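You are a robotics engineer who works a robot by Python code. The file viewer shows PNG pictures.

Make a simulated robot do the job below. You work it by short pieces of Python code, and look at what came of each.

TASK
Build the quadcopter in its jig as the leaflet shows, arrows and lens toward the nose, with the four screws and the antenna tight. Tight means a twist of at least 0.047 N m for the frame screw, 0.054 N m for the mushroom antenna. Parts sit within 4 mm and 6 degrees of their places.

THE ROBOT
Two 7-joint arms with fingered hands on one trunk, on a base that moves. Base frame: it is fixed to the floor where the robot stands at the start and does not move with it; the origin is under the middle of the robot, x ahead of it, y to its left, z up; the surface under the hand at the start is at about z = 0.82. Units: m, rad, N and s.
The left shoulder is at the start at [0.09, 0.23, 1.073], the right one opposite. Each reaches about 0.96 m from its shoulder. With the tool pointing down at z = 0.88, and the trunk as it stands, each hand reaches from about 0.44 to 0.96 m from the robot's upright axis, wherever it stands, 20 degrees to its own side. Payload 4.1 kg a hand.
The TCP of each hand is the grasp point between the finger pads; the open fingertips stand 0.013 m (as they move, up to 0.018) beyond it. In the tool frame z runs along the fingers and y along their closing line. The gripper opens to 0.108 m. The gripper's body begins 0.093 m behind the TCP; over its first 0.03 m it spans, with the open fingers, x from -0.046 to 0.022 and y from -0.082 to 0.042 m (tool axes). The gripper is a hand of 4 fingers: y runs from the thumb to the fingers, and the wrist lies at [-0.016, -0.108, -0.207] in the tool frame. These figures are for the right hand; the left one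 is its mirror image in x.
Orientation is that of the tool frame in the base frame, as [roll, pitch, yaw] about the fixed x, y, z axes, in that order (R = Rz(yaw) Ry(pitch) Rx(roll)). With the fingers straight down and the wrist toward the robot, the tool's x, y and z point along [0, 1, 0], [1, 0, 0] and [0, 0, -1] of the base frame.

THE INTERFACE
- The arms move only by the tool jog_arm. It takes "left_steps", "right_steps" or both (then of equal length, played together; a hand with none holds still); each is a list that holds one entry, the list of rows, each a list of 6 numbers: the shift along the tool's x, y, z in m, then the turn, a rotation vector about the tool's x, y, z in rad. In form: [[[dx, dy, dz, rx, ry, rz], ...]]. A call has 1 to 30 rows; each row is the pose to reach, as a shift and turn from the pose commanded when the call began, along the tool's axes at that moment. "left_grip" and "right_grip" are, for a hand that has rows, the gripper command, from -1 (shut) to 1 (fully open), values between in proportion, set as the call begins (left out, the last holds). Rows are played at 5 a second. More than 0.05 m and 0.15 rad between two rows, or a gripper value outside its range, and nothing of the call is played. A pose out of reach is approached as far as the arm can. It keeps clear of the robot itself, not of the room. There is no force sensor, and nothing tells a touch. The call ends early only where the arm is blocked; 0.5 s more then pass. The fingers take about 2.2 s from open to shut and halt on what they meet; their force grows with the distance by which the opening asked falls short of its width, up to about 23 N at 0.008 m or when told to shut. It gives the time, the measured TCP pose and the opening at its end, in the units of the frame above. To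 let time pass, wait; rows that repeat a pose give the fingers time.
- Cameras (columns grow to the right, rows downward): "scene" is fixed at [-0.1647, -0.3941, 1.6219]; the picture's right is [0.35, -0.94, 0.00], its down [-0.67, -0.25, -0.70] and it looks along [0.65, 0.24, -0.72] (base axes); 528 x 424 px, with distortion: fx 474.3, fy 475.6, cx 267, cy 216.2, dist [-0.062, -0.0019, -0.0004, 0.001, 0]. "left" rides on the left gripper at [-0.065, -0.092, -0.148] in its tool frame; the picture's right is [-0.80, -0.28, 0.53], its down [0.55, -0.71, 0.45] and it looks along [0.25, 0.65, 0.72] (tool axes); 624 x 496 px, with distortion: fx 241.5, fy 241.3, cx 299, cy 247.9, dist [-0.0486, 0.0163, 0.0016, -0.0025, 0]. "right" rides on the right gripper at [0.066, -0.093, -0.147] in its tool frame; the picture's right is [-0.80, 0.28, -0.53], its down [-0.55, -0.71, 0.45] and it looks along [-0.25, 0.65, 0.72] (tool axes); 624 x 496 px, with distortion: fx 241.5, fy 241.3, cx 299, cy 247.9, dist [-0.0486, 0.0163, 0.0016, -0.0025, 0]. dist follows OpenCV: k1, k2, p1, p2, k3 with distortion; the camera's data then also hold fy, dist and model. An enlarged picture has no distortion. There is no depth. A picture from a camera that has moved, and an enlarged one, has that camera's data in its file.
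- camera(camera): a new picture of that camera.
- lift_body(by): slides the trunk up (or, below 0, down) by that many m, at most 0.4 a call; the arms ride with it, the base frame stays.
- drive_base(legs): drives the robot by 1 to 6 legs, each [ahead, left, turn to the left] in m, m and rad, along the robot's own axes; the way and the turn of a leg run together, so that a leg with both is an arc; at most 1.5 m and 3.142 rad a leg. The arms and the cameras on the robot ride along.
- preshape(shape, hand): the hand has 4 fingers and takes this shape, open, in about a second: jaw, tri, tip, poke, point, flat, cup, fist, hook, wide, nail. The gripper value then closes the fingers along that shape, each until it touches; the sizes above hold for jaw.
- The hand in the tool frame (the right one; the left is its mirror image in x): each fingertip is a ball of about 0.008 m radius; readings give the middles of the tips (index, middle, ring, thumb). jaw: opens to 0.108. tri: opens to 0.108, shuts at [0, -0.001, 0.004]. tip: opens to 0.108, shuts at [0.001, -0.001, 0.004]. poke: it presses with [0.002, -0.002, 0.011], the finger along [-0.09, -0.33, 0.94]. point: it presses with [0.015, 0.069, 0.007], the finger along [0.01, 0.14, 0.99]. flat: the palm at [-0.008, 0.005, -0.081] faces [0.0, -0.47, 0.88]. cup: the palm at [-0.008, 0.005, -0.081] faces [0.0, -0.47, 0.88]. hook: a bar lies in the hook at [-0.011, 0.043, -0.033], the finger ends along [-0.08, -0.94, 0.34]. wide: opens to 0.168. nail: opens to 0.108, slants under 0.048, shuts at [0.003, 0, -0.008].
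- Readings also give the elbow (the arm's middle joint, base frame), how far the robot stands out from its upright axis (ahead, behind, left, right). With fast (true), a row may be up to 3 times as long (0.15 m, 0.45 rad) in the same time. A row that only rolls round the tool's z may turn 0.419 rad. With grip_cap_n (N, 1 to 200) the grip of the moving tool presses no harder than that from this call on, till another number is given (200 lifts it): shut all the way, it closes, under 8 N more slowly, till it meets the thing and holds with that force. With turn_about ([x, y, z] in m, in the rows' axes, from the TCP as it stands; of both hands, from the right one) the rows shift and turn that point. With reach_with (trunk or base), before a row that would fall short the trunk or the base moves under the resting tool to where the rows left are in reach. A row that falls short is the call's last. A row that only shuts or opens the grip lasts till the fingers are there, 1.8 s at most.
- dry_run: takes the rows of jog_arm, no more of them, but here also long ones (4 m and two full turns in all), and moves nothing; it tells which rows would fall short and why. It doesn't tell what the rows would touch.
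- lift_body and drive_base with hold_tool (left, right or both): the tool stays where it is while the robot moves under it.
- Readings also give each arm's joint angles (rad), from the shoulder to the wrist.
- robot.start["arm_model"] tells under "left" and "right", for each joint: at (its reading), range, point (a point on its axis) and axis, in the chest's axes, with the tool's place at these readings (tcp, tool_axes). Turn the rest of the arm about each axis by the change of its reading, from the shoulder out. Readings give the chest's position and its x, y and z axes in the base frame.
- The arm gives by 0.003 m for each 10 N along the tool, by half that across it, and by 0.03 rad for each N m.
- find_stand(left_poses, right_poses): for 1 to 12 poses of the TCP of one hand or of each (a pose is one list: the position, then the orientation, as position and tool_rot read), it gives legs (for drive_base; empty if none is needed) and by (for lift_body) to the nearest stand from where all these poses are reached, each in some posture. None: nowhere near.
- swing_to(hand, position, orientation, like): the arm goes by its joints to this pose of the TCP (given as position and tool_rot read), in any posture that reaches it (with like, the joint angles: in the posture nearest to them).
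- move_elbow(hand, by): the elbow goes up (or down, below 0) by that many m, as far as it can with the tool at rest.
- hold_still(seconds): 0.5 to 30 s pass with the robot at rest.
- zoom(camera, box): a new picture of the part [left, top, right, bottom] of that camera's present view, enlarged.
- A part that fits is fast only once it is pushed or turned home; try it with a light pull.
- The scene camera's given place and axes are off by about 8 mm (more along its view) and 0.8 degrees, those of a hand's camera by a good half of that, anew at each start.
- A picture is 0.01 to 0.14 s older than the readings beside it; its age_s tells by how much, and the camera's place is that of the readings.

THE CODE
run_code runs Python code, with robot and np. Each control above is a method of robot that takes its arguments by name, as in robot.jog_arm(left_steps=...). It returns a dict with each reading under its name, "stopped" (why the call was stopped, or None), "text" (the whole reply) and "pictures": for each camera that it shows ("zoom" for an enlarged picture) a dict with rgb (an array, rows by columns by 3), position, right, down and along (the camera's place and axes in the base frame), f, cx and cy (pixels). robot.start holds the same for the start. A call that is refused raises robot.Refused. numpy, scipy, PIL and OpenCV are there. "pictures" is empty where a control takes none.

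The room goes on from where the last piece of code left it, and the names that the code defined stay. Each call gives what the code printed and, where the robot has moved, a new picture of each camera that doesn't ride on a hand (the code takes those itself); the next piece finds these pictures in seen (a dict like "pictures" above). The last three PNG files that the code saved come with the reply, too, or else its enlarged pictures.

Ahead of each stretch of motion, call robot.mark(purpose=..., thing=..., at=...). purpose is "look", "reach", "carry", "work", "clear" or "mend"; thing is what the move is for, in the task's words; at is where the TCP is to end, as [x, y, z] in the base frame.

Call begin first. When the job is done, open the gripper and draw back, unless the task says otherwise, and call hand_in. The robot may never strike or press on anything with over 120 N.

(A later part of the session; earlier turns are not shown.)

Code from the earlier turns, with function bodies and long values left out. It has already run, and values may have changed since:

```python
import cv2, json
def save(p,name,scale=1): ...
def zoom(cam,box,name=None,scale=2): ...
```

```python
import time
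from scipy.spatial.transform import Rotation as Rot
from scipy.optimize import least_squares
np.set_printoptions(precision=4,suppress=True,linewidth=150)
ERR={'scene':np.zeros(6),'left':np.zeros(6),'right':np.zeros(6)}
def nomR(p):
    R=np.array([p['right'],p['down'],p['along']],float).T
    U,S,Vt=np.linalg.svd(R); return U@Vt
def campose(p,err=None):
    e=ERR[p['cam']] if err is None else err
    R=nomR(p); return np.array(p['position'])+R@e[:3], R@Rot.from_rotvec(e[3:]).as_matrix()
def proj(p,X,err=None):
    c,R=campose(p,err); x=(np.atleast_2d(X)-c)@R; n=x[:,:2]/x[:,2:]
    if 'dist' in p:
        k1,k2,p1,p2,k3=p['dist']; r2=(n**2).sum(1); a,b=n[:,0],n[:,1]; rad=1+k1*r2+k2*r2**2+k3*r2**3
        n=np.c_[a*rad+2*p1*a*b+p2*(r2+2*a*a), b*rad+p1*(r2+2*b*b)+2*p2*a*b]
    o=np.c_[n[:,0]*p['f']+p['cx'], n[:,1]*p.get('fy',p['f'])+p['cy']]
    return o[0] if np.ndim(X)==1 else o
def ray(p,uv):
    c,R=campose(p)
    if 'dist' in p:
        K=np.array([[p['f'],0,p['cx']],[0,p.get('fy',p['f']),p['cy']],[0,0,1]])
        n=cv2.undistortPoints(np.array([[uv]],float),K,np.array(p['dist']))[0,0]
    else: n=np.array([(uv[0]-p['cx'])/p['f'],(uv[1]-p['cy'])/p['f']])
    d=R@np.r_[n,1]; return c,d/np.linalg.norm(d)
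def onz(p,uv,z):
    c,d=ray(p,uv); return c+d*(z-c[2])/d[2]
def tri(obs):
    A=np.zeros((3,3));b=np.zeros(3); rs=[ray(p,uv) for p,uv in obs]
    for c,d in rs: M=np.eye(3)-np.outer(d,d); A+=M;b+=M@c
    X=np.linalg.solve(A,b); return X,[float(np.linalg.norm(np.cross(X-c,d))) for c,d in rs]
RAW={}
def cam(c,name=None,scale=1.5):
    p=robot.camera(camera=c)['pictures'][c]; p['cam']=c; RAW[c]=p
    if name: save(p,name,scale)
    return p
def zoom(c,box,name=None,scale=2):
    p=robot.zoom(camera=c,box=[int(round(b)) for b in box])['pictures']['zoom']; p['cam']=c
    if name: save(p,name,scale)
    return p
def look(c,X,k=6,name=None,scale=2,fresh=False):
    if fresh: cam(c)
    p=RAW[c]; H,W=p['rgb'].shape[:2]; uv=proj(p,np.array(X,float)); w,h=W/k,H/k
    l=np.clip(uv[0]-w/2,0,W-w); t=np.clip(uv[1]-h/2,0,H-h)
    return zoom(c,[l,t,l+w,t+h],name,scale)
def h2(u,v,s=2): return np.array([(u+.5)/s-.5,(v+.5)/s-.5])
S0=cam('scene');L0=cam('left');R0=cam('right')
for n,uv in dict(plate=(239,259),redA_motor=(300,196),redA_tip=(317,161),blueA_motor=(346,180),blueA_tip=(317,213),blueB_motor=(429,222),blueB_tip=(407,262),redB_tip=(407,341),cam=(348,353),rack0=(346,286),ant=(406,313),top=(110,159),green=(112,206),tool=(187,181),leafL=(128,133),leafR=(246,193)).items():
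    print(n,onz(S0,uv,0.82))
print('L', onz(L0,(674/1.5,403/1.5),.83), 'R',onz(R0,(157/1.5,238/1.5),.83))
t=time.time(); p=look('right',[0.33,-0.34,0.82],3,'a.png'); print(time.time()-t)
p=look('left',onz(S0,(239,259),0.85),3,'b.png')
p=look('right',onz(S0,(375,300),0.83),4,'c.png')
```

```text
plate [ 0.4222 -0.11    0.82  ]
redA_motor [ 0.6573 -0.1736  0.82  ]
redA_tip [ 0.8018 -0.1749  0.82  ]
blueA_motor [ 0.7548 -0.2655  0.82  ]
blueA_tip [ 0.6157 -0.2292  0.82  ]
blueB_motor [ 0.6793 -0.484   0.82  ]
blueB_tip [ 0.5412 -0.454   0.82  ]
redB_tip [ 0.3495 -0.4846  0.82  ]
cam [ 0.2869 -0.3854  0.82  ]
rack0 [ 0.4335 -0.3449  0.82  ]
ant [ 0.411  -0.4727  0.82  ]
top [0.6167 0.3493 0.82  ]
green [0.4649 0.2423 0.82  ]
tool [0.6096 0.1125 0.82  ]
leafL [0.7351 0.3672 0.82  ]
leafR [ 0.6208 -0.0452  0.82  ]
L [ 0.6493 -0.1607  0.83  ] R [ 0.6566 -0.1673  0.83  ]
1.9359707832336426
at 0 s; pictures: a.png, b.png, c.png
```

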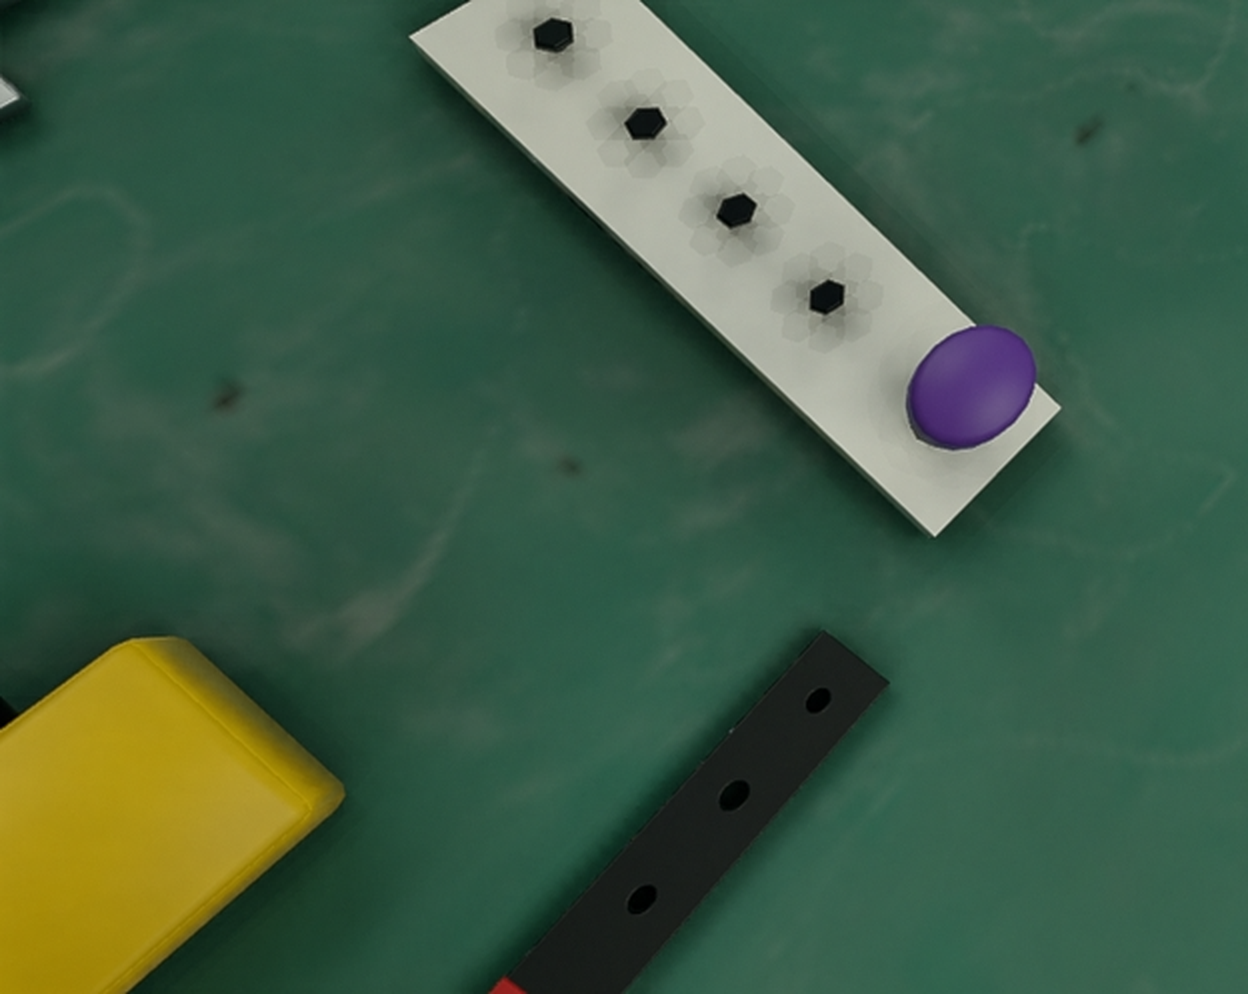

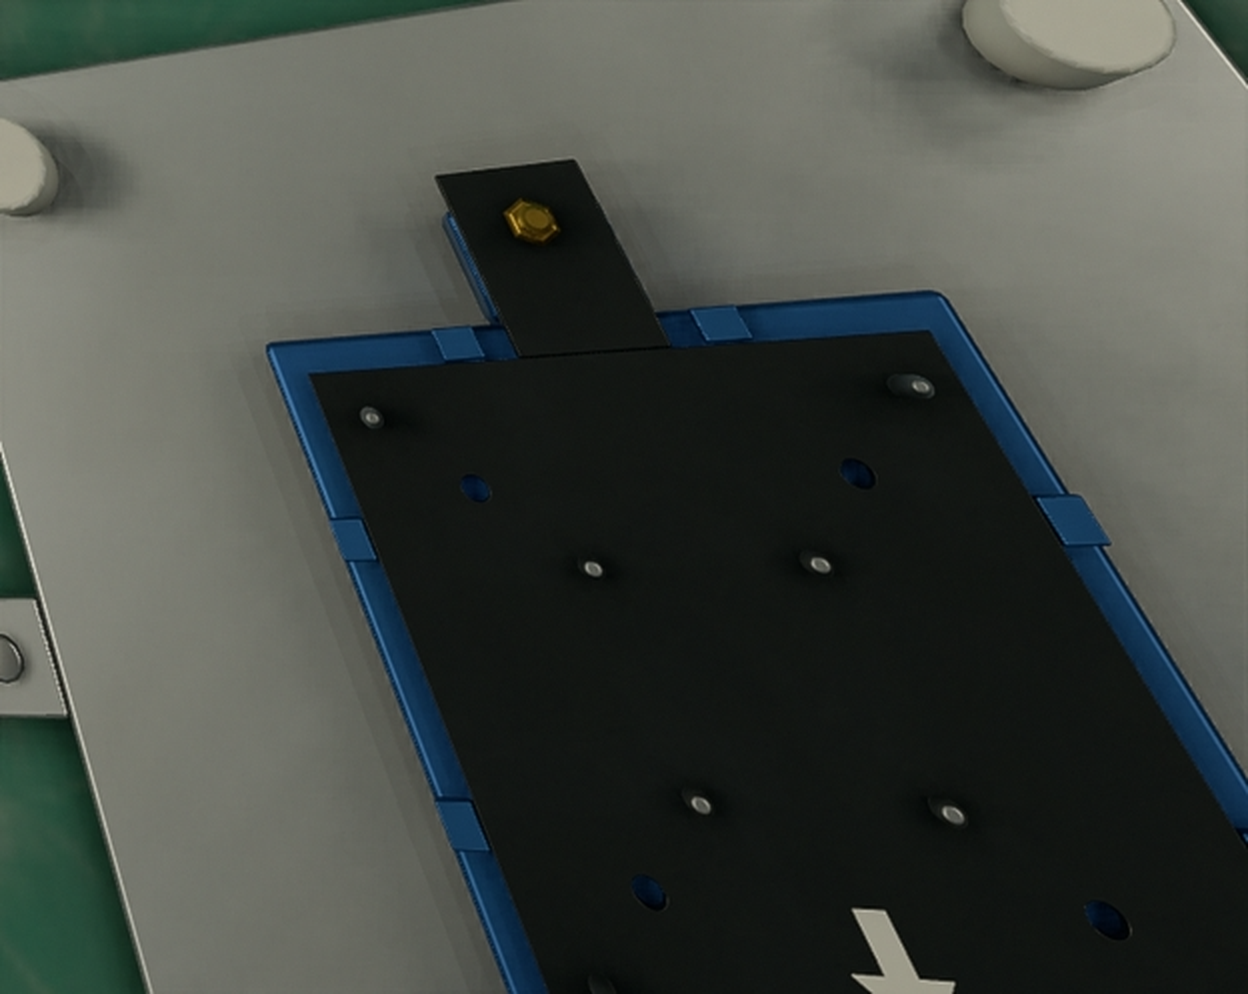

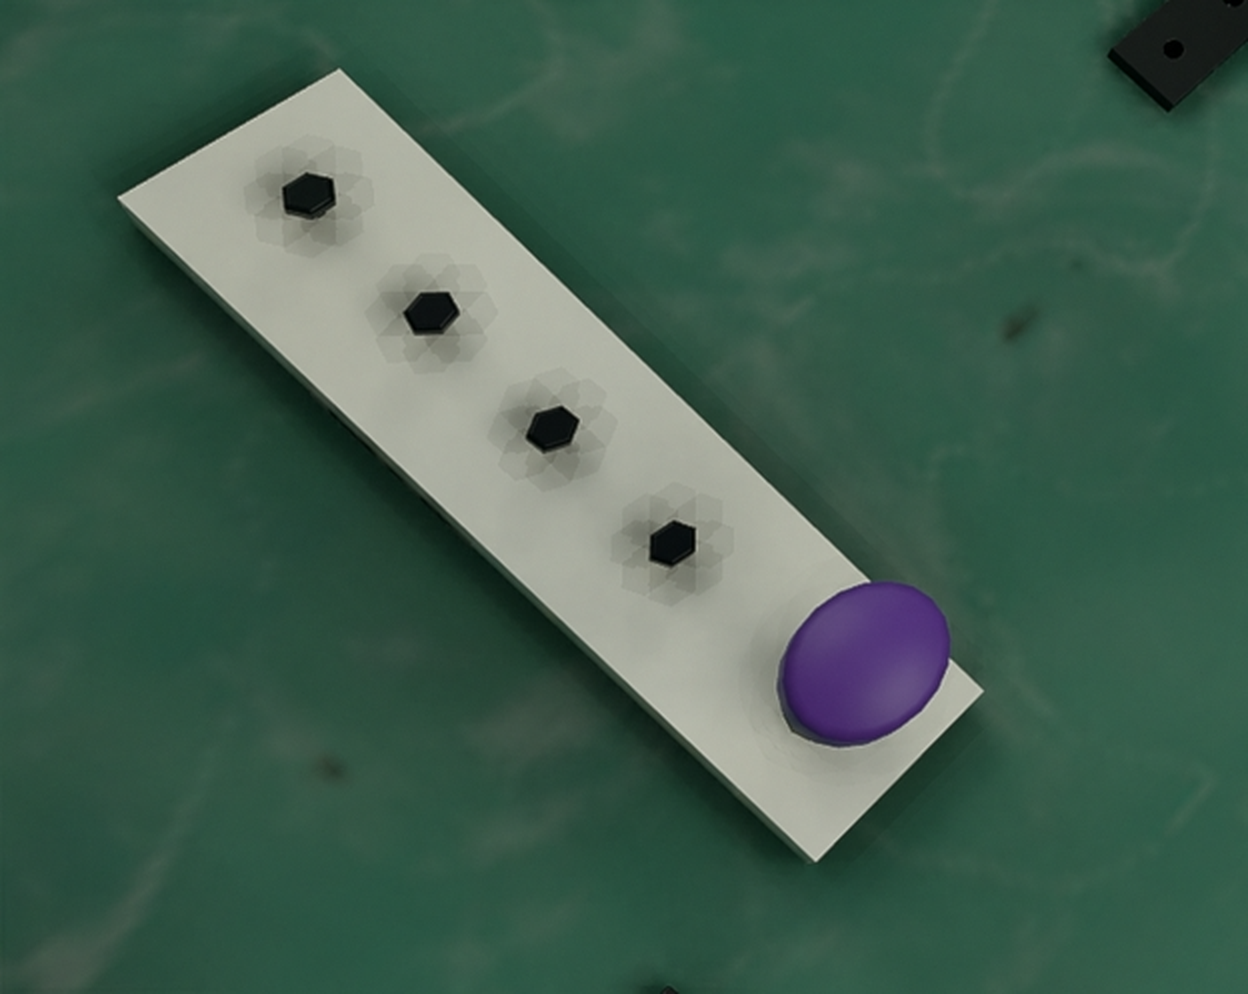

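```python
from scipy import ndimage as ndi
OBS=[]  # (pic meta, uv, name)
def meta(p): return {k:v for k,v in p.items() if k!='rgb'}
def blob(p,uv,r=9,dark=True,ch=None):
    g=p['rgb'].astype(float); g=g.mean(2) if ch is None else g@np.array(ch,float)
    g=ndi.gaussian_filter(g,0.7)
    if not dark: g=-g
    uv=np.array(uv,float)
    for it in range(3):
        u0,v0=int(round(uv[0])),int(round(uv[1]))
        ys,xs=np.mgrid[max(v0-r,0):min(v0+r+1,g.shape[0]),max(u0-r,0):min(u0+r+1,g.shape[1])]
        w=g[ys,xs]; d=np.hypot(xs-uv[0],ys-uv[1]); bg=np.median(w[(d>r*0.8)]); lo=np.percentile(w[d<r*0.6],10)
        m=w<(bg+lo)/2; lab,n=ndi.label(m)
        if n==0: return None
        k=lab[m][np.argmin(d[m])]; m=ndi.binary_fill_holes(lab==k); uv=np.array([xs[m].mean(),ys[m].mean()])
    return uv
def corner(p,uv,r=5):
    g=cv2.cvtColor(p['rgb'],cv2.COLOR_RGB2GRAY).astype(np.float32)
    c=cv2.cornerSubPix(g,np.array([[uv]],np.float32),(r,r),(-1,-1),(3,40,0.01))[0,0]; return c.astype(float)
def add(p,name,uv,mode='dark',r=9,s=2,ch=None):
    uv0=h2(*uv,s) if s else np.array(uv,float)
    q={'dark':lambda:blob(p,uv0,r,True,ch),'bright':lambda:blob(p,uv0,r,False,ch),'corner':lambda:corner(p,uv0,min(r,5)),'raw':lambda:uv0}[mode]()
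    if q is None or np.linalg.norm(q-uv0)>5: print('bad',name,q,uv0); return
    OBS.append((meta(p),q,name)); return q
p=zoom('scene',[190,215,290,300])
for n,uv in dict(hTL=(498,223),hTR=(742,360),hNL=(302,415),hNR=(550,563)).items(): add(p,n,uv)
for n,uv in dict(sTL=(507,275),sTR=(647,354),sNL=(397,385),sNR=(538,467),tTL=(485,115),tTR=(837,308),tNL=(200,387),tNR=(560,602)).items(): add(p,n,uv,'raw')
add(p,'sma',(757,111),'raw')
PS_jig=p
p=look('left',onz(S0,(239,259),0.85),3)
for n,uv in dict(hTL=(476,488),hTR=(858,473),hNL=(650,892),hNR=(1108,920)).items(): add(p,n,uv,'raw')
for n,uv in dict(sTL=(593,568),sTR=(820,565),sNL=(701,804),sNR=(954,814),tTL=(372,417),tTR=(921,386)).items(): add(p,n,uv,'bright',r=7)
add(p,'sma',(536,218),'raw')
p=zoom('scene',[280,150,368,220])
for n,uv in dict(rA0=(444,159),rA1=(414,214),rA2=(384,271),bA0=(459,730),bA1=(511,670),bA2=(562,612)).items(): add(p,n,uv)
add(p,'rAm',(246,428),'raw'); add(p,'bAm',(793,260),'raw')
p=zoom('scene',[328,265,428,335])
for n,uv in dict(k0=(147,122),k1=(54,242),k2=(876,696),k3=(958,556)).items(): add(p,n,uv,'corner')
p=zoom('scene',[322,320,422,390])
for n,uv in dict(rB0=(881,309),rB1=(839,398),rB2=(795,487)).items(): add(p,n,uv,r=12)
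p=zoom('scene',[70,135,160,220])
for n,uv in dict(p0=(459,96),p1=(726,194),p2=(494,396),p3=(220,289),q1=(651,208),q2=(488,348),q3=(298,274),g0=(491,629),g1=(566,688)).items(): add(p,n,uv)
p=zoom('left',[215,335,355,495])
for n,uv in dict(p0=(283,301),p2=(479,533),p3=(282,584),q0=(309,332),q1=(434,290),q2=(445,493),q3=(310,530),g0=(649,784),g1=(737,802),g2=(734,947),g3=(644,923)).items(): add(p,n,uv)
p=look('right',[0.33,-0.34,0.82],3)
for n,uv in dict(rB0=(818,700),rB1=(734,795),rB2=(641,899)).items(): add(p,n,uv,r=12)
p=look('right',onz(S0,(375,300),0.83),4)
for n,uv in dict(k0=(339,69),k1=(118,198),k2=(815,861),k3=(984,691)).items(): add(p,n,uv,'corner')
PA=look('left',[0.69,-0.2,0.825],4,'a.png'); PB=look('right',[0.69,-0.2,0.825],5,'b.png'); PC=look('right',[0.6,-0.46,0.825],6,'c.png')
```

```text
at 0 s; pictures: a.png, b.png, c.png
```

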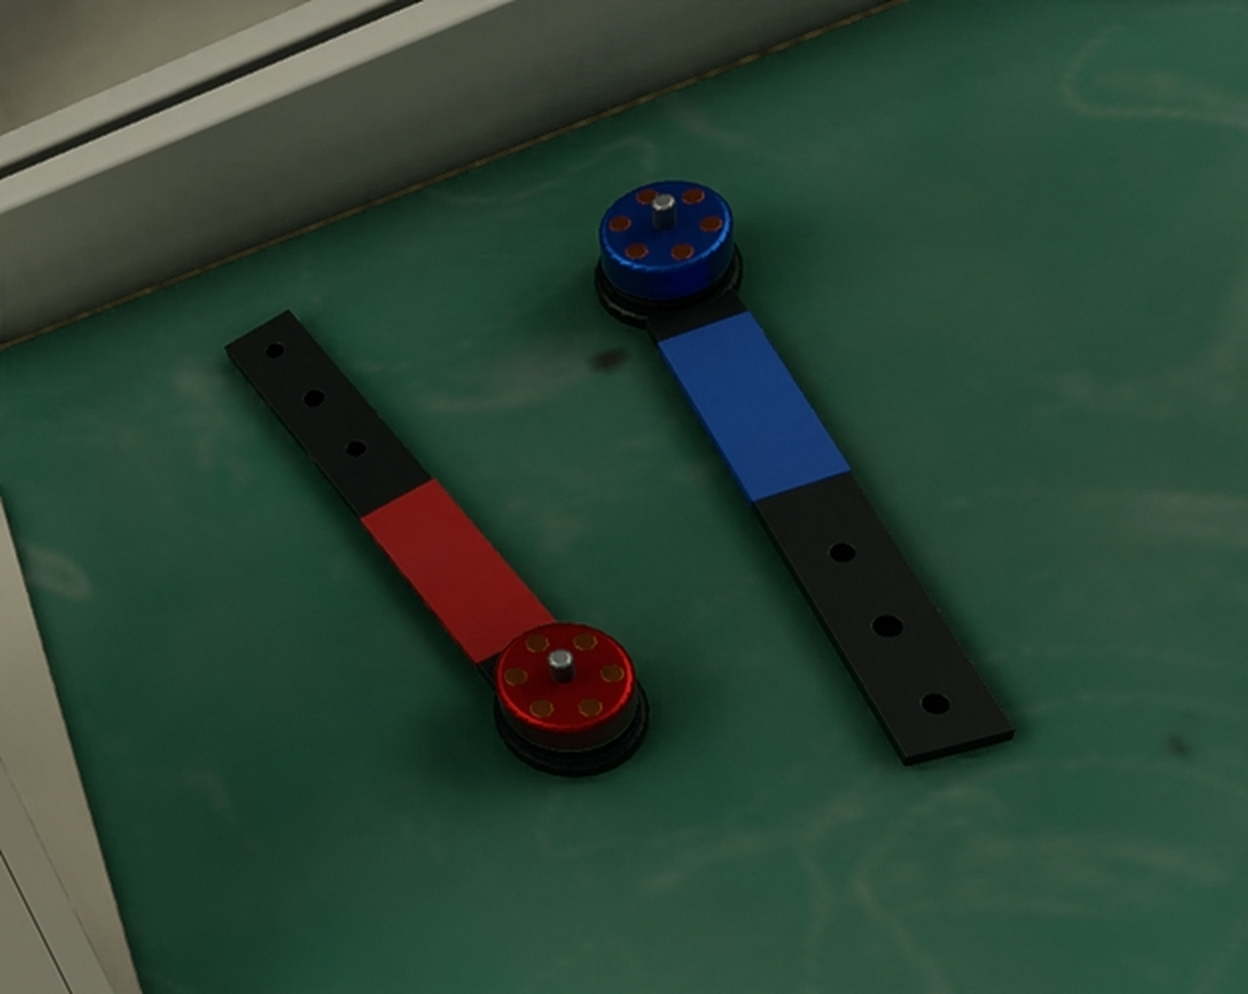

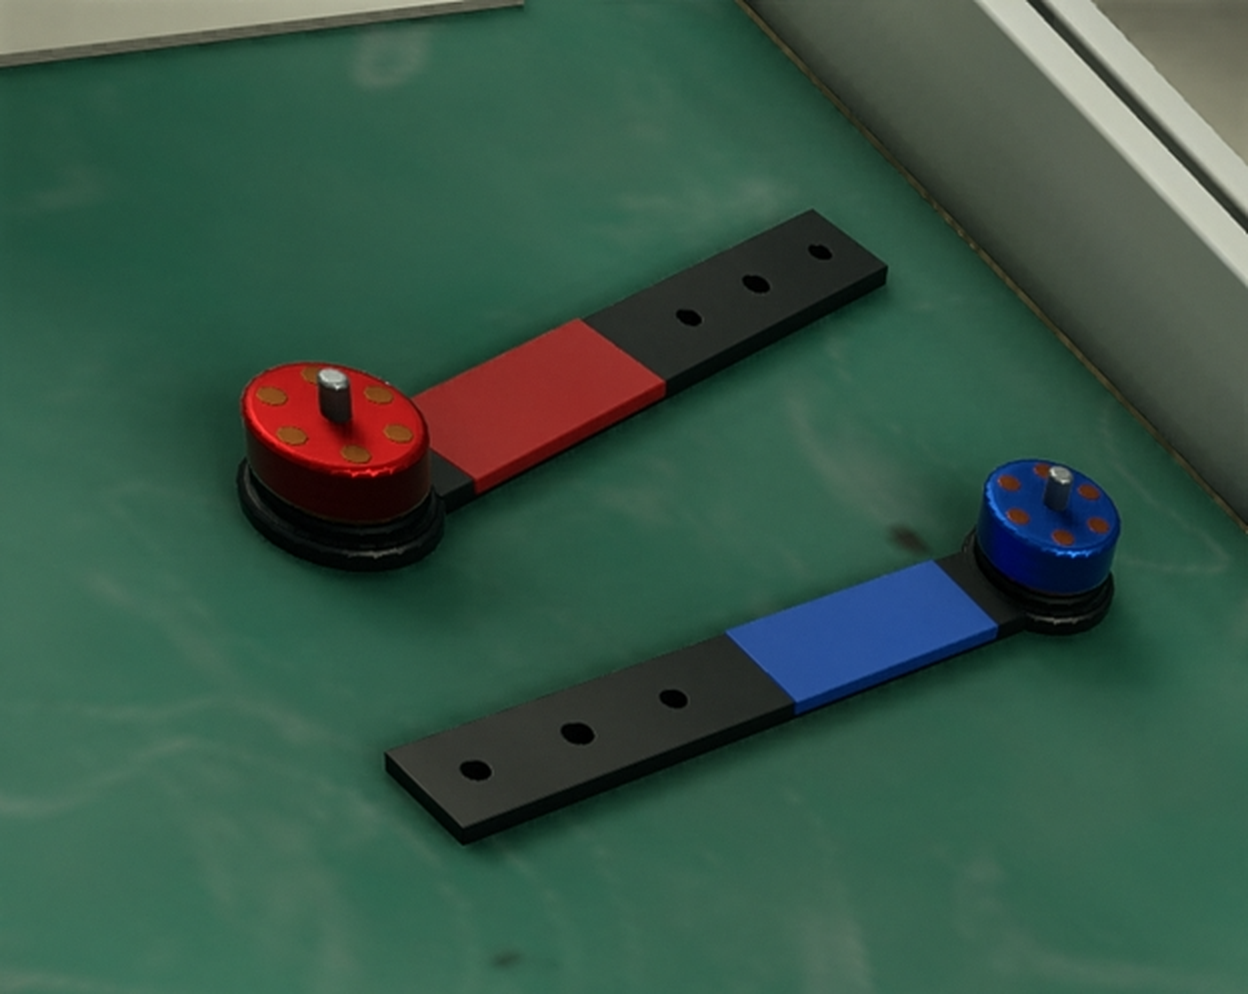

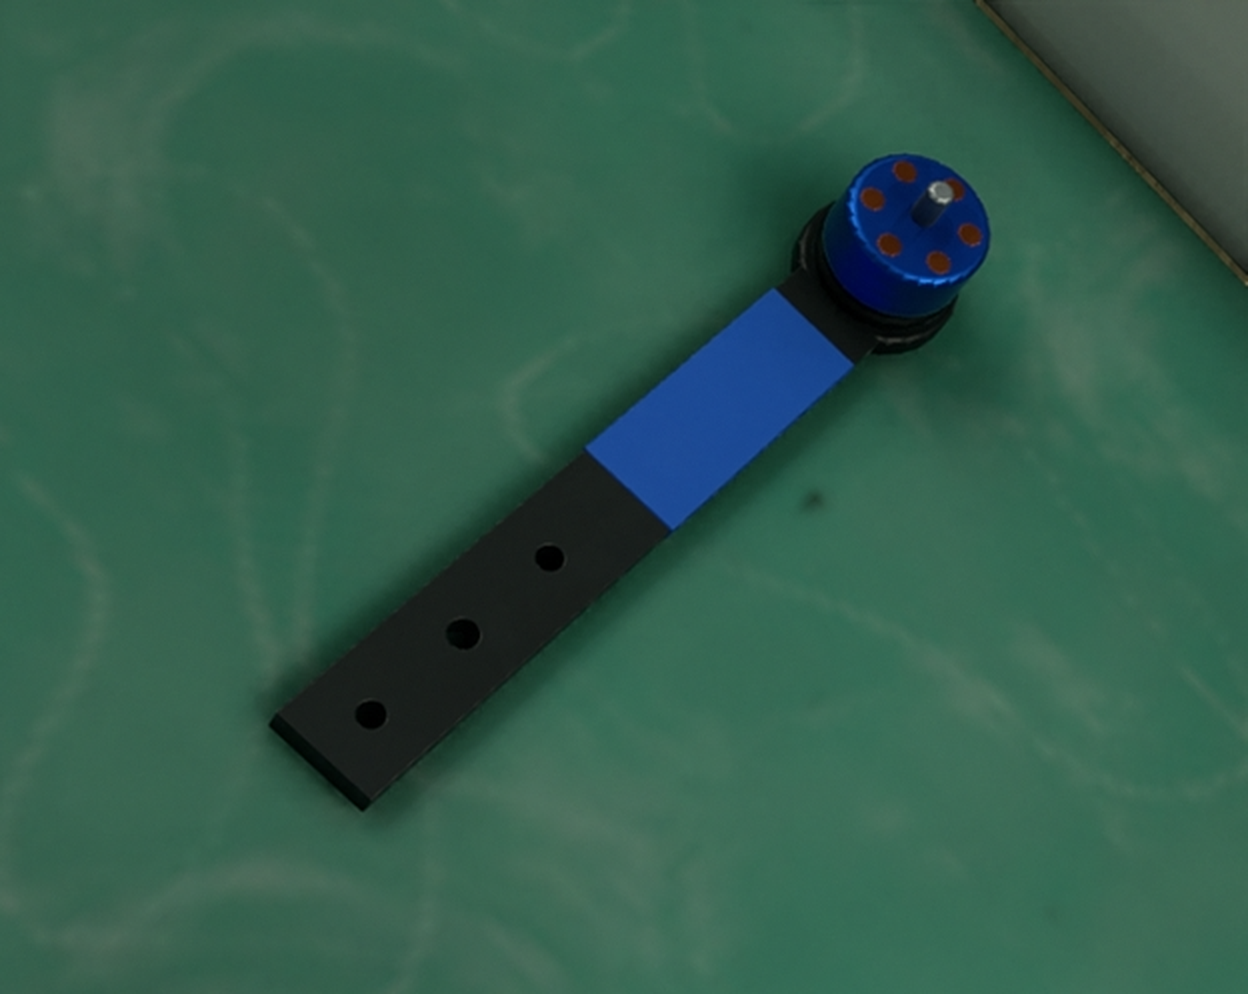

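```python
for n,uv in dict(rA0=(274,350),rA1=(314,398),rA2=(355,449),bA0=(935,703),bA1=(887,626),bA2=(842,552)).items(): add(PA,n,uv,r=11)
add(PA,'rAm',(561,659),'raw'); add(PA,'bAm',(664,202),'raw')
for n,uv in dict(rA0=(820,252),rA1=(756,284),rA2=(688,317),bA0=(475,770),bA1=(577,733),bA2=(673,698)).items(): add(PB,n,uv,r=12)
add(PB,'rAm',(333,376),'raw'); add(PB,'bAm',(1060,473),'raw')
for n,uv in dict(bB0=(371,714),bB1=(463,634),bB2=(549,557)).items(): add(PC,n,uv,r=12)
add(PC,'bBm',(941,191),'raw')
PD=look('scene',[0.6,-0.466,0.825],6,'a.png')
PTS={}
LEVEL=[['rA0','rA1','rA2','bA0','bA1','bA2','rB0','rB1','rB2','bB0','bB1','bB2'],['hTL','hTR','hNL','hNR'],['sTL','sTR','sNL','sNR'],['tTL','tTR','tNL','tNR'],['p0','p1','p2','p3','q0','q1','q2','q3'],['g0','g1','g2','g3'],['k0','k1','k2','k3'],['rAm','bAm','bBm']]
def bundle(verbose=True,thr=2.5):
    names=sorted({o[2] for o in OBS}); cams=['scene','left','right']
    lev={n:i for i,g in enumerate(LEVEL) for n in g}
    def nviews(n): return len({tuple(np.round(o[0]['position'],2)) for o in OBS if o[2]==n})
    names=[n for n in names if nviews(n)>1 or n in lev]
    obs=[o for o in OBS if o[2] in names]; idx={n:i for i,n in enumerate(names)}
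    X0=[]
    for n in names:
        oo=[(o[0],o[1]) for o in obs if o[2]==n]
        X0.append(PTS[n] if n in PTS else (tri(oo)[0] if nviews(n)>1 else onz(*oo[0],0.83)))
    # views of hand cameras get own small pose noise
    keys=sorted({(o[0]['cam'],)+tuple(np.round(o[0]['position'],4)) for o in obs if o[0]['cam']!='scene'}); kidx={k:i for i,k in enumerate(keys)}
    C=np.array([o[0]['position'] for o in obs]); RR=np.array([nomR(o[0]) for o in obs]); ci=np.array([cams.index(o[0]['cam']) for o in obs]); pi=np.array([idx[o[2]] for o in obs])
    ki=np.array([kidx.get((o[0]['cam'],)+tuple(np.round(o[0]['position'],4)),len(keys)) for o in obs])
    N=np.array([[(o[1][0]-o[0]['cx'])/o[0]['f'],(o[1][1]-o[0]['cy'])/o[0]['f']] for o in obs]); F=np.array([o[0]['f'] for o in obs])
    sig=np.array([[.005,.005,.008]+[.01]*3,[.003,.003,.004]+[.006]*3,[.003,.003,.004]+[.006]*3]); nk=len(keys)
    def unpack(x): return x[:18].reshape(3,6),x[18:18+6*nk].reshape(nk,6),x[18+6*nk:].reshape(-1,3)
    def rep(x):
        E,K,X=unpack(x); e=E[ci]+np.vstack([K,np.zeros(6)])[ki]
        y=np.einsum('nij,ni->nj',RR,X[pi]-C)-e[:,:3]; y=Rot.from_rotvec(e[:,3:]).inv().apply(y)
        return (y[:,:2]/y[:,2:]-N)*F[:,None]
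    def res(x):
        E,K,X=unpack(x); r=[rep(x).ravel()/0.6,(E/sig).ravel(),(K/np.array([VS[0]]*3+[VS[1]]*3)).ravel()]
        for g in LEVEL:
            z=np.array([X[idx[n],2] for n in g if n in idx])
            if len(z)>1: r.append((z-z.mean())/0.0001)
        return np.concatenate(r)
    x0=np.r_[np.concatenate([ERR[c] for c in cams]),np.zeros(6*nk),np.ravel(X0)]
    s=least_squares(res,x0,loss='soft_l1',f_scale=2,x_scale=0.001)
    E,K,X=unpack(s.x)
    for c,e in zip(cams,E): ERR[c]=e.copy()
    for n in names: PTS[n]=X[idx[n]].copy()
    rr=np.linalg.norm(rep(s.x),axis=1)
    cov=np.linalg.pinv(s.jac.T@s.jac); sd=np.sqrt(np.diag(cov))
    if verbose:
        print('rms px',np.sqrt((rr**2).mean()),'n',len(obs))
        for i,c in enumerate(cams): print(c,E[i]*1000,'sd',np.round(sd[6*i:6*i+6]*1000,1))
        print('outliers',[(o[0]['cam'],o[2],round(r,1)) for o,r in zip(obs,rr) if r>thr])
        print('view noise rms',np.sqrt((K**2).mean(0))*1000, 'pt sd',sd[18+6*nk:].reshape(-1,3).mean(0)*1000)
    return K,keys
VS=[0.0003,0.0007]
bundle()
for n in PTS: print(n,PTS[n])
```

```text
rms px 0.2347572432671629 n 86
scene [-6.4136 -0.6122  3.3897 -2.0859 -3.9521  4.8383] sd [3.2 2.9 5.5 2.  3.1 3.2]
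left [ 0.8142 -2.4247  4.3813 -0.586   4.8593 -4.9667] sd [2.6 2.4 3.6 3.1 2.9 3.6]
right [ 0.4211  1.6942 -4.8074  6.8631 -1.2126 -5.8677] sd [2.4 2.4 3.4 2.7 3.7 3.6]
outliers []
view noise rms [0.0064 0.0196 0.0224 0.0577 0.0449 0.0673] pt sd [3.8582 3.7154 5.6229]
bA0 [ 0.6154 -0.2207  0.8226]
bA1 [ 0.635  -0.2259  0.8226]
bA2 [ 0.6546 -0.231   0.8226]
bAm [ 0.7413 -0.2538  0.8529]
bB0 [ 0.5428 -0.4434  0.8226]
bB1 [ 0.5626 -0.448   0.8226]
bB2 [ 0.5823 -0.4526  0.8226]
bBm [ 0.6699 -0.473   0.8529]
g0 [0.4807 0.2664 0.8253]
g1 [0.4694 0.2376 0.8253]
g2 [0.4406 0.2488 0.8253]
g3 [0.4519 0.2774 0.8253]
hNL [ 0.3852 -0.0664  0.8505]
hNR [ 0.3676 -0.1297  0.8505]
hTL [ 0.4486 -0.084   0.8505]
hTR [ 0.431  -0.1473  0.8505]
k0 [ 0.4519 -0.3184  0.8327]
k1 [ 0.4167 -0.3086  0.8327]
k2 [ 0.3702 -0.4748  0.8327]
k3 [ 0.4056 -0.4842  0.8327]
p0 [0.6671 0.4016 0.8193]
p1 [0.6546 0.3081 0.8193]
p2 [0.561  0.3204 0.8193]
p3 [0.5734 0.4139 0.8193]
q0 [0.651  0.3894 0.8193]
q1 [0.6424 0.3241 0.8193]
q2 [0.5771 0.3327 0.8193]
q3 [0.5857 0.3978 0.8193]
rA0 [ 0.7838 -0.1686  0.8226]
rA1 [ 0.7636 -0.1677  0.8226]
rA2 [ 0.7432 -0.167   0.8226]
rAm [ 0.6531 -0.1633  0.8529]
rB0 [ 0.3347 -0.4725  0.8226]
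rB1 [ 0.315  -0.4682  0.8226]
rB2 [ 0.2952 -0.4639  0.8226]
sNL [ 0.3953 -0.0839  0.8563]
sNR [ 0.3854 -0.1197  0.8563]
sTL [ 0.4311 -0.0937  0.8563]
sTR [ 0.4212 -0.1297  0.8563]
sma [ 0.4881 -0.129   0.8631]
tNL [ 0.3757 -0.0486  0.8633]
tNR [ 0.3504 -0.1396  0.8633]
tTL [ 0.4667 -0.0738  0.8633]
tTR [ 0.441  -0.165   0.8633]
at 0 s; pictures: a.png
```

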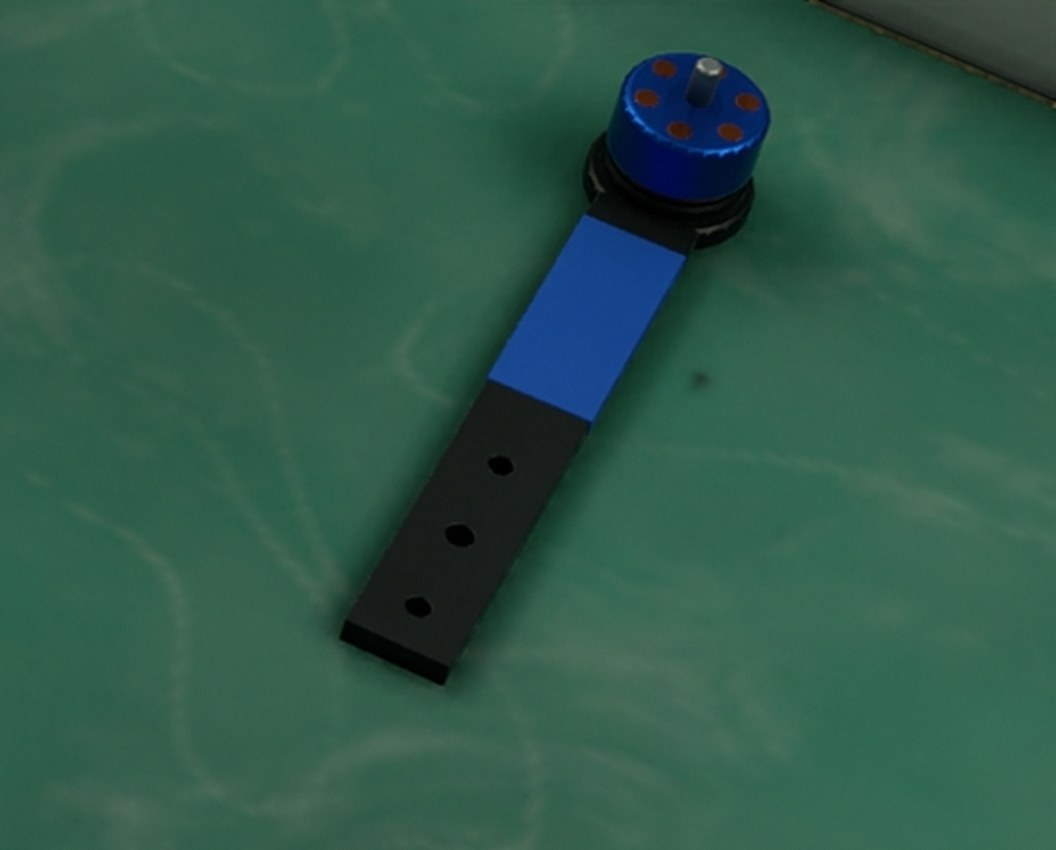

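```python
for n,uv in dict(bB0=(418,607),bB1=(459,535),bB2=(500,466)).items(): add(PD,n,uv,r=11)
add(PD,'bBm',(708,66),'raw'); bundle()
AM=robot.start['arm_model']; ST=dict(robot.start)
def Rrpy(r): return Rot.from_euler('xyz',r).as_matrix()
def Rdown(yaw_deg,tilt=None):
    # yaw: direction of tool y in the base frame
    a=np.radians(yaw_deg); y=np.array([np.cos(a),np.sin(a),0]); z=np.array([0,0,-1.]); return np.c_[np.cross(y,z),y,z]
def fk(h,q,full=False):
    m=AM[h]; R=np.eye(3); t=np.zeros(3); pts=[]; axs=[]
    for i in range(7):
        a=np.array(m['axis'][i]); a/=np.linalg.norm(a); p=np.array(m['point'][i])
        pts.append(R@p+t); axs.append(R@a)
        Ri=Rot.from_rotvec(a*(q[i]-m['at'][i])).as_matrix(); t=t+R@(p-Ri@p); R=R@Ri
    P=R@np.array(m['tcp'])+t; RT=R@np.array(m['tool_axes']).T
    return (P,RT,np.array(pts),np.array(axs)) if full else (P,RT)
print(fk('right',AM['right']['at']), Rdown(0))
def ik(h,P,R,q0,chest,iters=60):
    lo,hi=np.array(AM[h]['range']).T; lo=lo+0.05;hi=hi-0.05; q=np.array(q0,float); P=np.array(P)-chest
    for it in range(iters):
        p,r,pts,axs=fk(h,q,True); e=np.r_[P-p,0.3*Rot.from_matrix(R@r.T).as_rotvec()]
        J=np.vstack([np.cross(axs,p-pts).T,0.3*axs.T])
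        if np.linalg.norm(e)<2e-4 and it>5: break
        mid=(lo+hi)/2; g=-0.15*((q-mid)/((hi-lo)/2))**7
        free=np.ones(7)
        for k in range(2):
            Jf=J*free; Ji=Jf.T@np.linalg.inv(Jf@Jf.T+1e-4*np.eye(6)); dq=Ji@e+free*((np.eye(7)-Ji@Jf)@g)*(it<iters-15)
            hit=((q+dq>hi)|(q+dq<lo))&(free>0)
            if not hit.any(): break
            free[hit]=0
        dq*=min(1,0.3/np.abs(dq).max()) if np.abs(dq).max()>0 else 1; q=np.clip(q+dq,lo,hi)
    return q,np.linalg.norm(e),pts[3]+chest
def yawrange(h,P,chest,y0):
    q0,e,el=ik(h,P,Rdown(y0),AM['right']['at'] if h=='right' else -np.array(AM['right']['at'])*np.array([-1,-1,1,-1,1,1,1]),chest,100)
    if e>1e-3: return None
    out=[]
    for s in (-1,1):
        q=q0.copy(); y=y0
        while abs(y-y0)<300:
            q2,e,el=ik(h,P,Rdown(y+s*15),q,chest,30)
            if e>1e-3: break
            q=q2;y+=s*15
        out.append(y)
    return out
t=time.time()
for dx in (0,-0.1,-0.2):
  for dz in (0,0.1,0.2):
    ch=np.array([0.003+dx,-0.002,1.044+dz])
    print(dx,dz,[yawrange('right',P,ch,30) for P in ([0.41,-0.107,0.87],[0.41,-0.107,0.97],[0.27,-0.185,0.87],[0.207,-0.445,0.84],[0.74,-0.254,0.84])],[yawrange('left',P,ch,-30) for P in ([0.41,-0.107,0.87],[0.41,-0.107,0.97],[0.61,0.36,0.83])])
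print(time.time()-t)
p=look('scene',[0.56,0.0,1.18],6,'a.png'); p=look('right',[0.44,-0.51,1.125],2,'b.png')
```

```text
rms px 0.2429902267213168 n 90
scene [-6.8004 -1.2842  2.9955 -3.3163 -3.701   4.8422] sd [3.2 2.8 5.4 1.5 3.1 3.2]
left [ 0.9569 -2.2335  4.4732 -1.2021  5.9021 -4.5673] sd [2.6 2.4 3.6 3.  2.7 3.5]
right [ 0.4955  1.7557 -4.6117  6.0756 -2.106  -6.4773] sd [2.4 2.4 3.4 2.6 3.4 3.3]
outliers []
view noise rms [0.0075 0.019  0.0222 0.0535 0.0548 0.0686] pt sd [3.8035 3.685  5.5425]
(array([ 0.4338, -0.5067,  0.0873]), array([[ 0.0001,  1.    ,  0.0052],
       [ 1.    , -0.0001, -0.0027],
       [-0.0027,  0.0052, -1.    ]])) [[-0.  1.  0.]
 [ 1.  0.  0.]
 [ 0.  0. -1.]]
0 0 [None, None, None, None, [-135, 120]] [[-195, 270], [-75, 270], None]
0 0.1 [None, None, None, None, None] [[-195, 270], [-195, 270], None]
0 0.2 [None, None, None, None, None] [[-195, 270], [-195, 270], [-75, 270]]
-0.1 0 [None, [30, 60], None, None, [-75, 60]] [[-60, 270], [-60, 270], None]
-0.1 0.1 [None, None, None, None, None] [[-60, 270], [-60, 270], None]
-0.1 0.2 [None, None, None, [-30, 330], None] [[-165, 270], [-60, 270], [-90, 120]]
-0.2 0 [None, None, None, [30, 225], None] [[-45, 105], [-45, 90], None]
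-0.2 0.1 [None, None, None, [-45, 240], None] [[-45, 105], [-45, 105], None]
-0.2 0.2 [None, None, None, None, None] [[-45, 90], [-45, 105], [-30, -30]]
11.248157262802124
at 0 s; pictures: a.png, b.png
```

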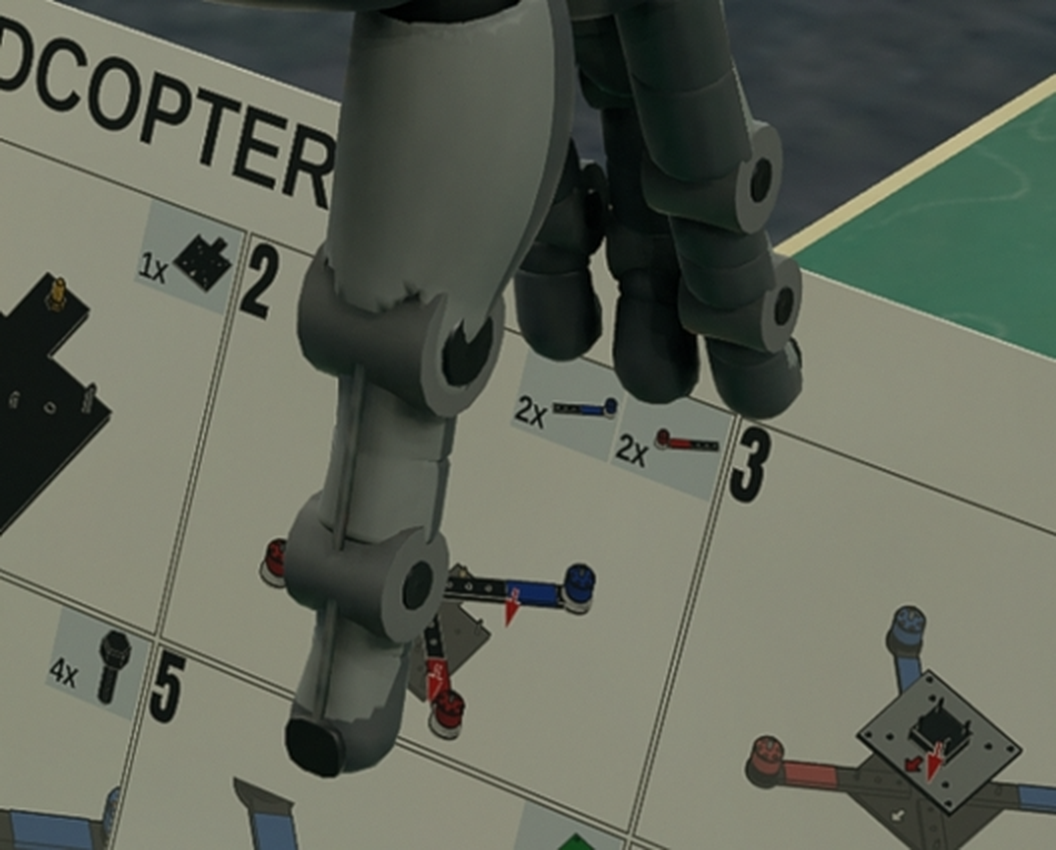

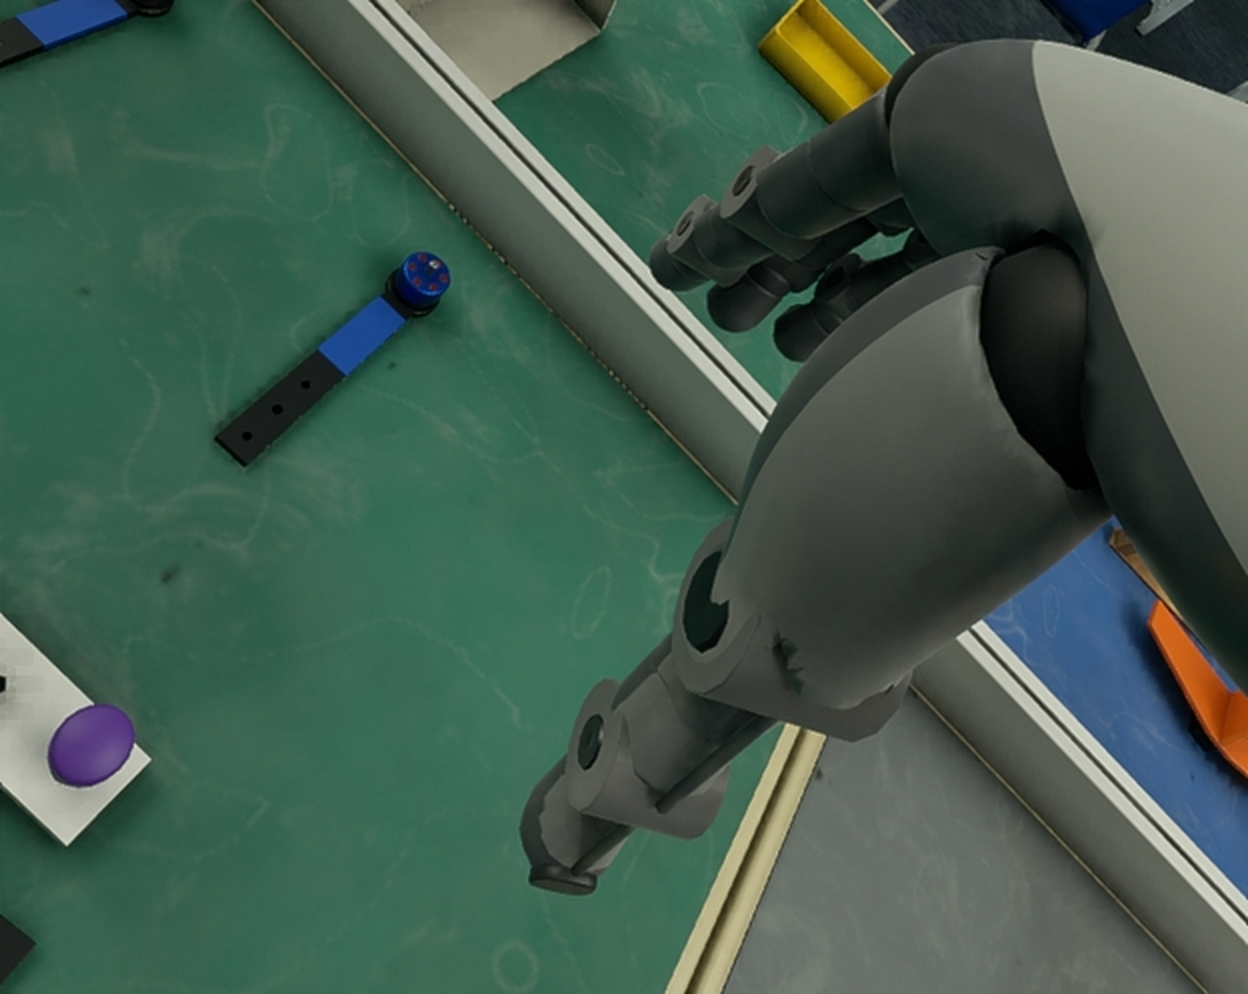

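```python
def ik(h,P,R,q0,chest,w=0.002):
    lo,hi=np.array(AM[h]['range']).T; lo=lo+0.04;hi=hi-0.04; P=np.array(P)-chest; q0=np.clip(q0,lo+1e-3,hi-1e-3); mid=(lo+hi)/2; hr=(hi-lo)/2
    cache={}
    def f(q):
        p,r,pts,axs=fk(h,q,True); cache['J']=np.vstack([np.cross(axs,p-pts).T,0.3*axs.T,w*np.eye(7),np.diag(w*3*((q-mid)/hr)**2/hr)]); cache['el']=pts[3]
        return np.r_[p-P,0.3*Rot.from_matrix(r@R.T).as_rotvec(),w*(q-q0),w*((q-mid)/hr)**3]
    def J(q): f(q); return cache['J']
    s=least_squares(f,q0,J,bounds=(lo,hi),max_nfev=60); r=f(s.x)
    return s.x,np.linalg.norm(r[:6]),cache['el']+chest
def path_ik(h,q,poses,chest):
    out=[]
    for P,R in poses:
        q,e,el=ik(h,P,R,q,chest); out.append((q,e,el))
    return out
def interp(P0,R0,P1,R1,n):
    rv=Rot.from_matrix(R0.T@R1).as_rotvec()
    return [(np.array(P0)+(np.array(P1)-P0)*s,R0@Rot.from_rotvec(rv*s).as_matrix()) for s in np.linspace(0,1,n+1)[1:]]
def yawrange(h,P,chest,y0):
    q=np.array(AM[h]['at']); p,r=fk(h,q); q0,e,el=path_ik(h,q,interp(p+chest,r,P,Rdown(y0),5),chest)[-1]
    if e>1e-3: return None
    out=[]
    for s in (-1,1):
        q=q0.copy(); y=y0
        while abs(y-y0)<300:
            q2,e,el=ik(h,P,Rdown(y+s*15),q,chest)
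            if e>1e-3: break
            q=q2;y+=s*15
        out.append(y)
    return out
t=time.time()
for dx in (0,-0.15):
  for dz in (0,0.15):
    ch=np.array([0.003+dx,-0.002,1.044+dz])
    print(dx,dz,[yawrange('right',P,ch,30) for P in ([0.41,-0.107,0.87],[0.41,-0.107,0.97],[0.27,-0.185,0.87],[0.207,-0.445,0.84],[0.74,-0.254,0.84])],[yawrange('left',P,ch,-30) for P in ([0.41,-0.107,0.87],[0.41,-0.107,0.97],[0.61,0.36,0.83])])
print(time.time()-t)
def pose(h,r=None):
    r=r or ST; return np.array(r[h+'_position']),Rrpy(r[h+'_tool_rot'])
def rows_from(P0,R0,poses):
    return [[float(v) for v in np.r_[R0.T@(np.array(P)-P0),Rot.from_matrix(R0.T@R).as_rotvec()]] for P,R in poses]
P0,Rr=pose('right')
r=robot.dry_run(right_steps=[rows_from(P0,Rr,[([0.41,-0.107,0.95],Rdown(30)),([0.41,-0.107,0.87],Rdown(30))]+[([0.41,-0.107,0.87],Rdown(y)) for y in (60,90,120,150,175)])]); print(r['text'])
r=robot.dry_run(right_steps=[rows_from(P0,Rr,[([0.41,-0.107,0.95],Rdown(30)),([0.41,-0.107,0.87],Rdown(30))]+[([0.41,-0.107,0.87],Rdown(y)) for y in (0,-30,-60,-90,-120)])]); print(r['text'])
print(r.keys())
```

```text
0 0 [None, None, None, None, None] [[-75, 270], [-75, 270], None]
0 0.15 [None, None, None, None, [-120, 105]] [[-195, 270], [-75, 270], None]
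-0.15 0 [None, None, None, None, None] [[-60, 270], [-60, 120], None]
-0.15 0.15 [None, None, None, [-15, 240], None] [[-60, 270], [-60, 270], None]
11.676632165908813
right hand would fall short: row 1, 2, 3, 4, 5, 6, 7 (row 1: joint 4 at its end (1 is at the shoulder); short by 0.219 m and 0.244 rad; another posture of the arm reaches the last pose; with reach_with the robot looks for a place from which the rows are in reach)
right fingertips at the last pose, as now bent (base frame): [[0.348, -0.11, 0.867], [0.349, -0.091, 0.867], [0.351, -0.073, 0.871], [0.471, -0.104, 0.869]]
right hand would fall short: row 1, 2, 3, 4, 5, 6, 7 (row 1: joint 4 at its end (1 is at the shoulder); short by 0.219 m and 0.244 rad; another posture of the arm reaches the last pose; with reach_with the robot looks for a place from which the rows are in reach)
right fingertips at the last pose, as now bent (base frame): [[0.387, -0.164, 0.867], [0.37, -0.155, 0.867], [0.355, -0.146, 0.871], [0.434, -0.05, 0.869]]
dict_keys(['stopped', 'text', 'right hand would fall short', 'right fingertips at the last pose, as now bent (base frame)', 'pictures'])
at 0 s; pictures: scene
```

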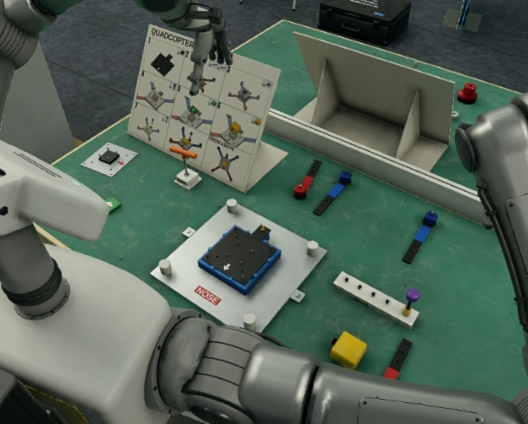

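```python
def dry(h,poses,off=(0,0,0)):
    P0,Rr=pose(h); r=robot.dry_run(**{h+'_steps':[rows_from(P0,Rr,[(np.array(P)-np.array(off),R) for P,R in poses])]})
    return r.get(h+' hand would fall short', r['text'].split('\n')[0])
import re
def first_short(t):
    if isinstance(t,str):
        m=re.search(r'row (\d+)',t)
        if m and ('short' in t): return int(m.group(1)), t[t.find('('):][:70]
    return None,''
def yr(h,P,y0,off):
    out=[]
    for s in (-1,1):
        ys=[y0+s*15*i for i in range(0,20)]
        t=dry(h,[(np.array(P)+[0,0,0.08],Rdown(y0))]+[(P,Rdown(y)) for y in ys],off); k,why=first_short(t)
        out.append((ys[-1] if k is None else (None if k<3 else ys[k-3]),why[8:50]))
    return out
t=time.time()
for off in [(-0.1,0,0),(-0.2,0,0),(-0.2,0,0.12),(-0.3,0,0),(-0.2,0,-0.1)]:
    print(off,'L',yr('left',[0.41,-0.107,0.96],-20,off)); print(off,'R',yr('right',[0.41,-0.107,0.96],20,off)); print(off,'Rlow',yr('right',[0.41,-0.107,0.87],20,off))
print(time.time()-t)
```

```text
(-0.1, 0, 0) L [(-65, 'joint 7 at its end (1 is at the shoulder);'), (175, ' joint 7 at its end (1 is at the shoulder)')]
(-0.1, 0, 0) R [(20, 'joint 1, 2 at its end (1 is at the shoulde'), (80, 'joint 1, 2 at its end (1 is at the shoulde')]
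(-0.1, 0, 0) Rlow [(None, 'joint 1, 2 at its end (1 is at the shoulde'), (None, 'joint 1, 2 at its end (1 is at the shoulde')]
(-0.2, 0, 0) L [(-50, 'joint 7 at its end (1 is at the shoulder);'), (100, " the arm would meet the robot's body; shor")]
(-0.2, 0, 0) R [(None, 'joint 1, 2 at its end (1 is at the shoulde'), (None, 'joint 1, 2 at its end (1 is at the shoulde')]
(-0.2, 0, 0) Rlow [(None, 'joint 1, 2 at its end (1 is at the shoulde'), (None, 'joint 1, 2 at its end (1 is at the shoulde')]
(-0.2, 0, 0.12) L [(-50, 'joint 7 at its end (1 is at the shoulder);'), (115, ' joint 3, 6 at its end (1 is at the should')]
(-0.2, 0, 0.12) R [(-130, ' the arm would meet the other arm; short b'), (170, ' the arm would meet the other arm; short b')]
(-0.2, 0, 0.12) Rlow [(-85, ' joint 6, 7 at its end (1 is at the should'), (170, ' joint 6, 7 at its end (1 is at the should')]
(-0.3, 0, 0) L [(-35, 'joint 7 at its end (1 is at the shoulder);'), (70, 'joint 4 at its end (1 is at the shoulder);')]
(-0.3, 0, 0) R [(None, 'joint 1, 2 at its end (1 is at the shoulde'), (None, 'joint 1, 2 at its end (1 is at the shoulde')]
(-0.3, 0, 0) Rlow [(None, 'joint 1, 2 at its end (1 is at the shoulde'), (None, 'joint 1, 2 at its end (1 is at the shoulde')]
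(-0.2, 0, -0.1) L [(-50, 'joint 7 at its end (1 is at the shoulder);'), (70, "the arm would meet the robot's body; short")]
(-0.2, 0, -0.1) R [(None, 'joint 2 at its end (1 is at the shoulder);'), (None, 'joint 2 at its end (1 is at the shoulder);')]
(-0.2, 0, -0.1) Rlow [(None, 'joint 1, 2 at its end (1 is at the shoulde'), (None, 'joint 1, 2 at its end (1 is at the shoulde')]
53.88621711730957
at 0 s; pictures: scene
```

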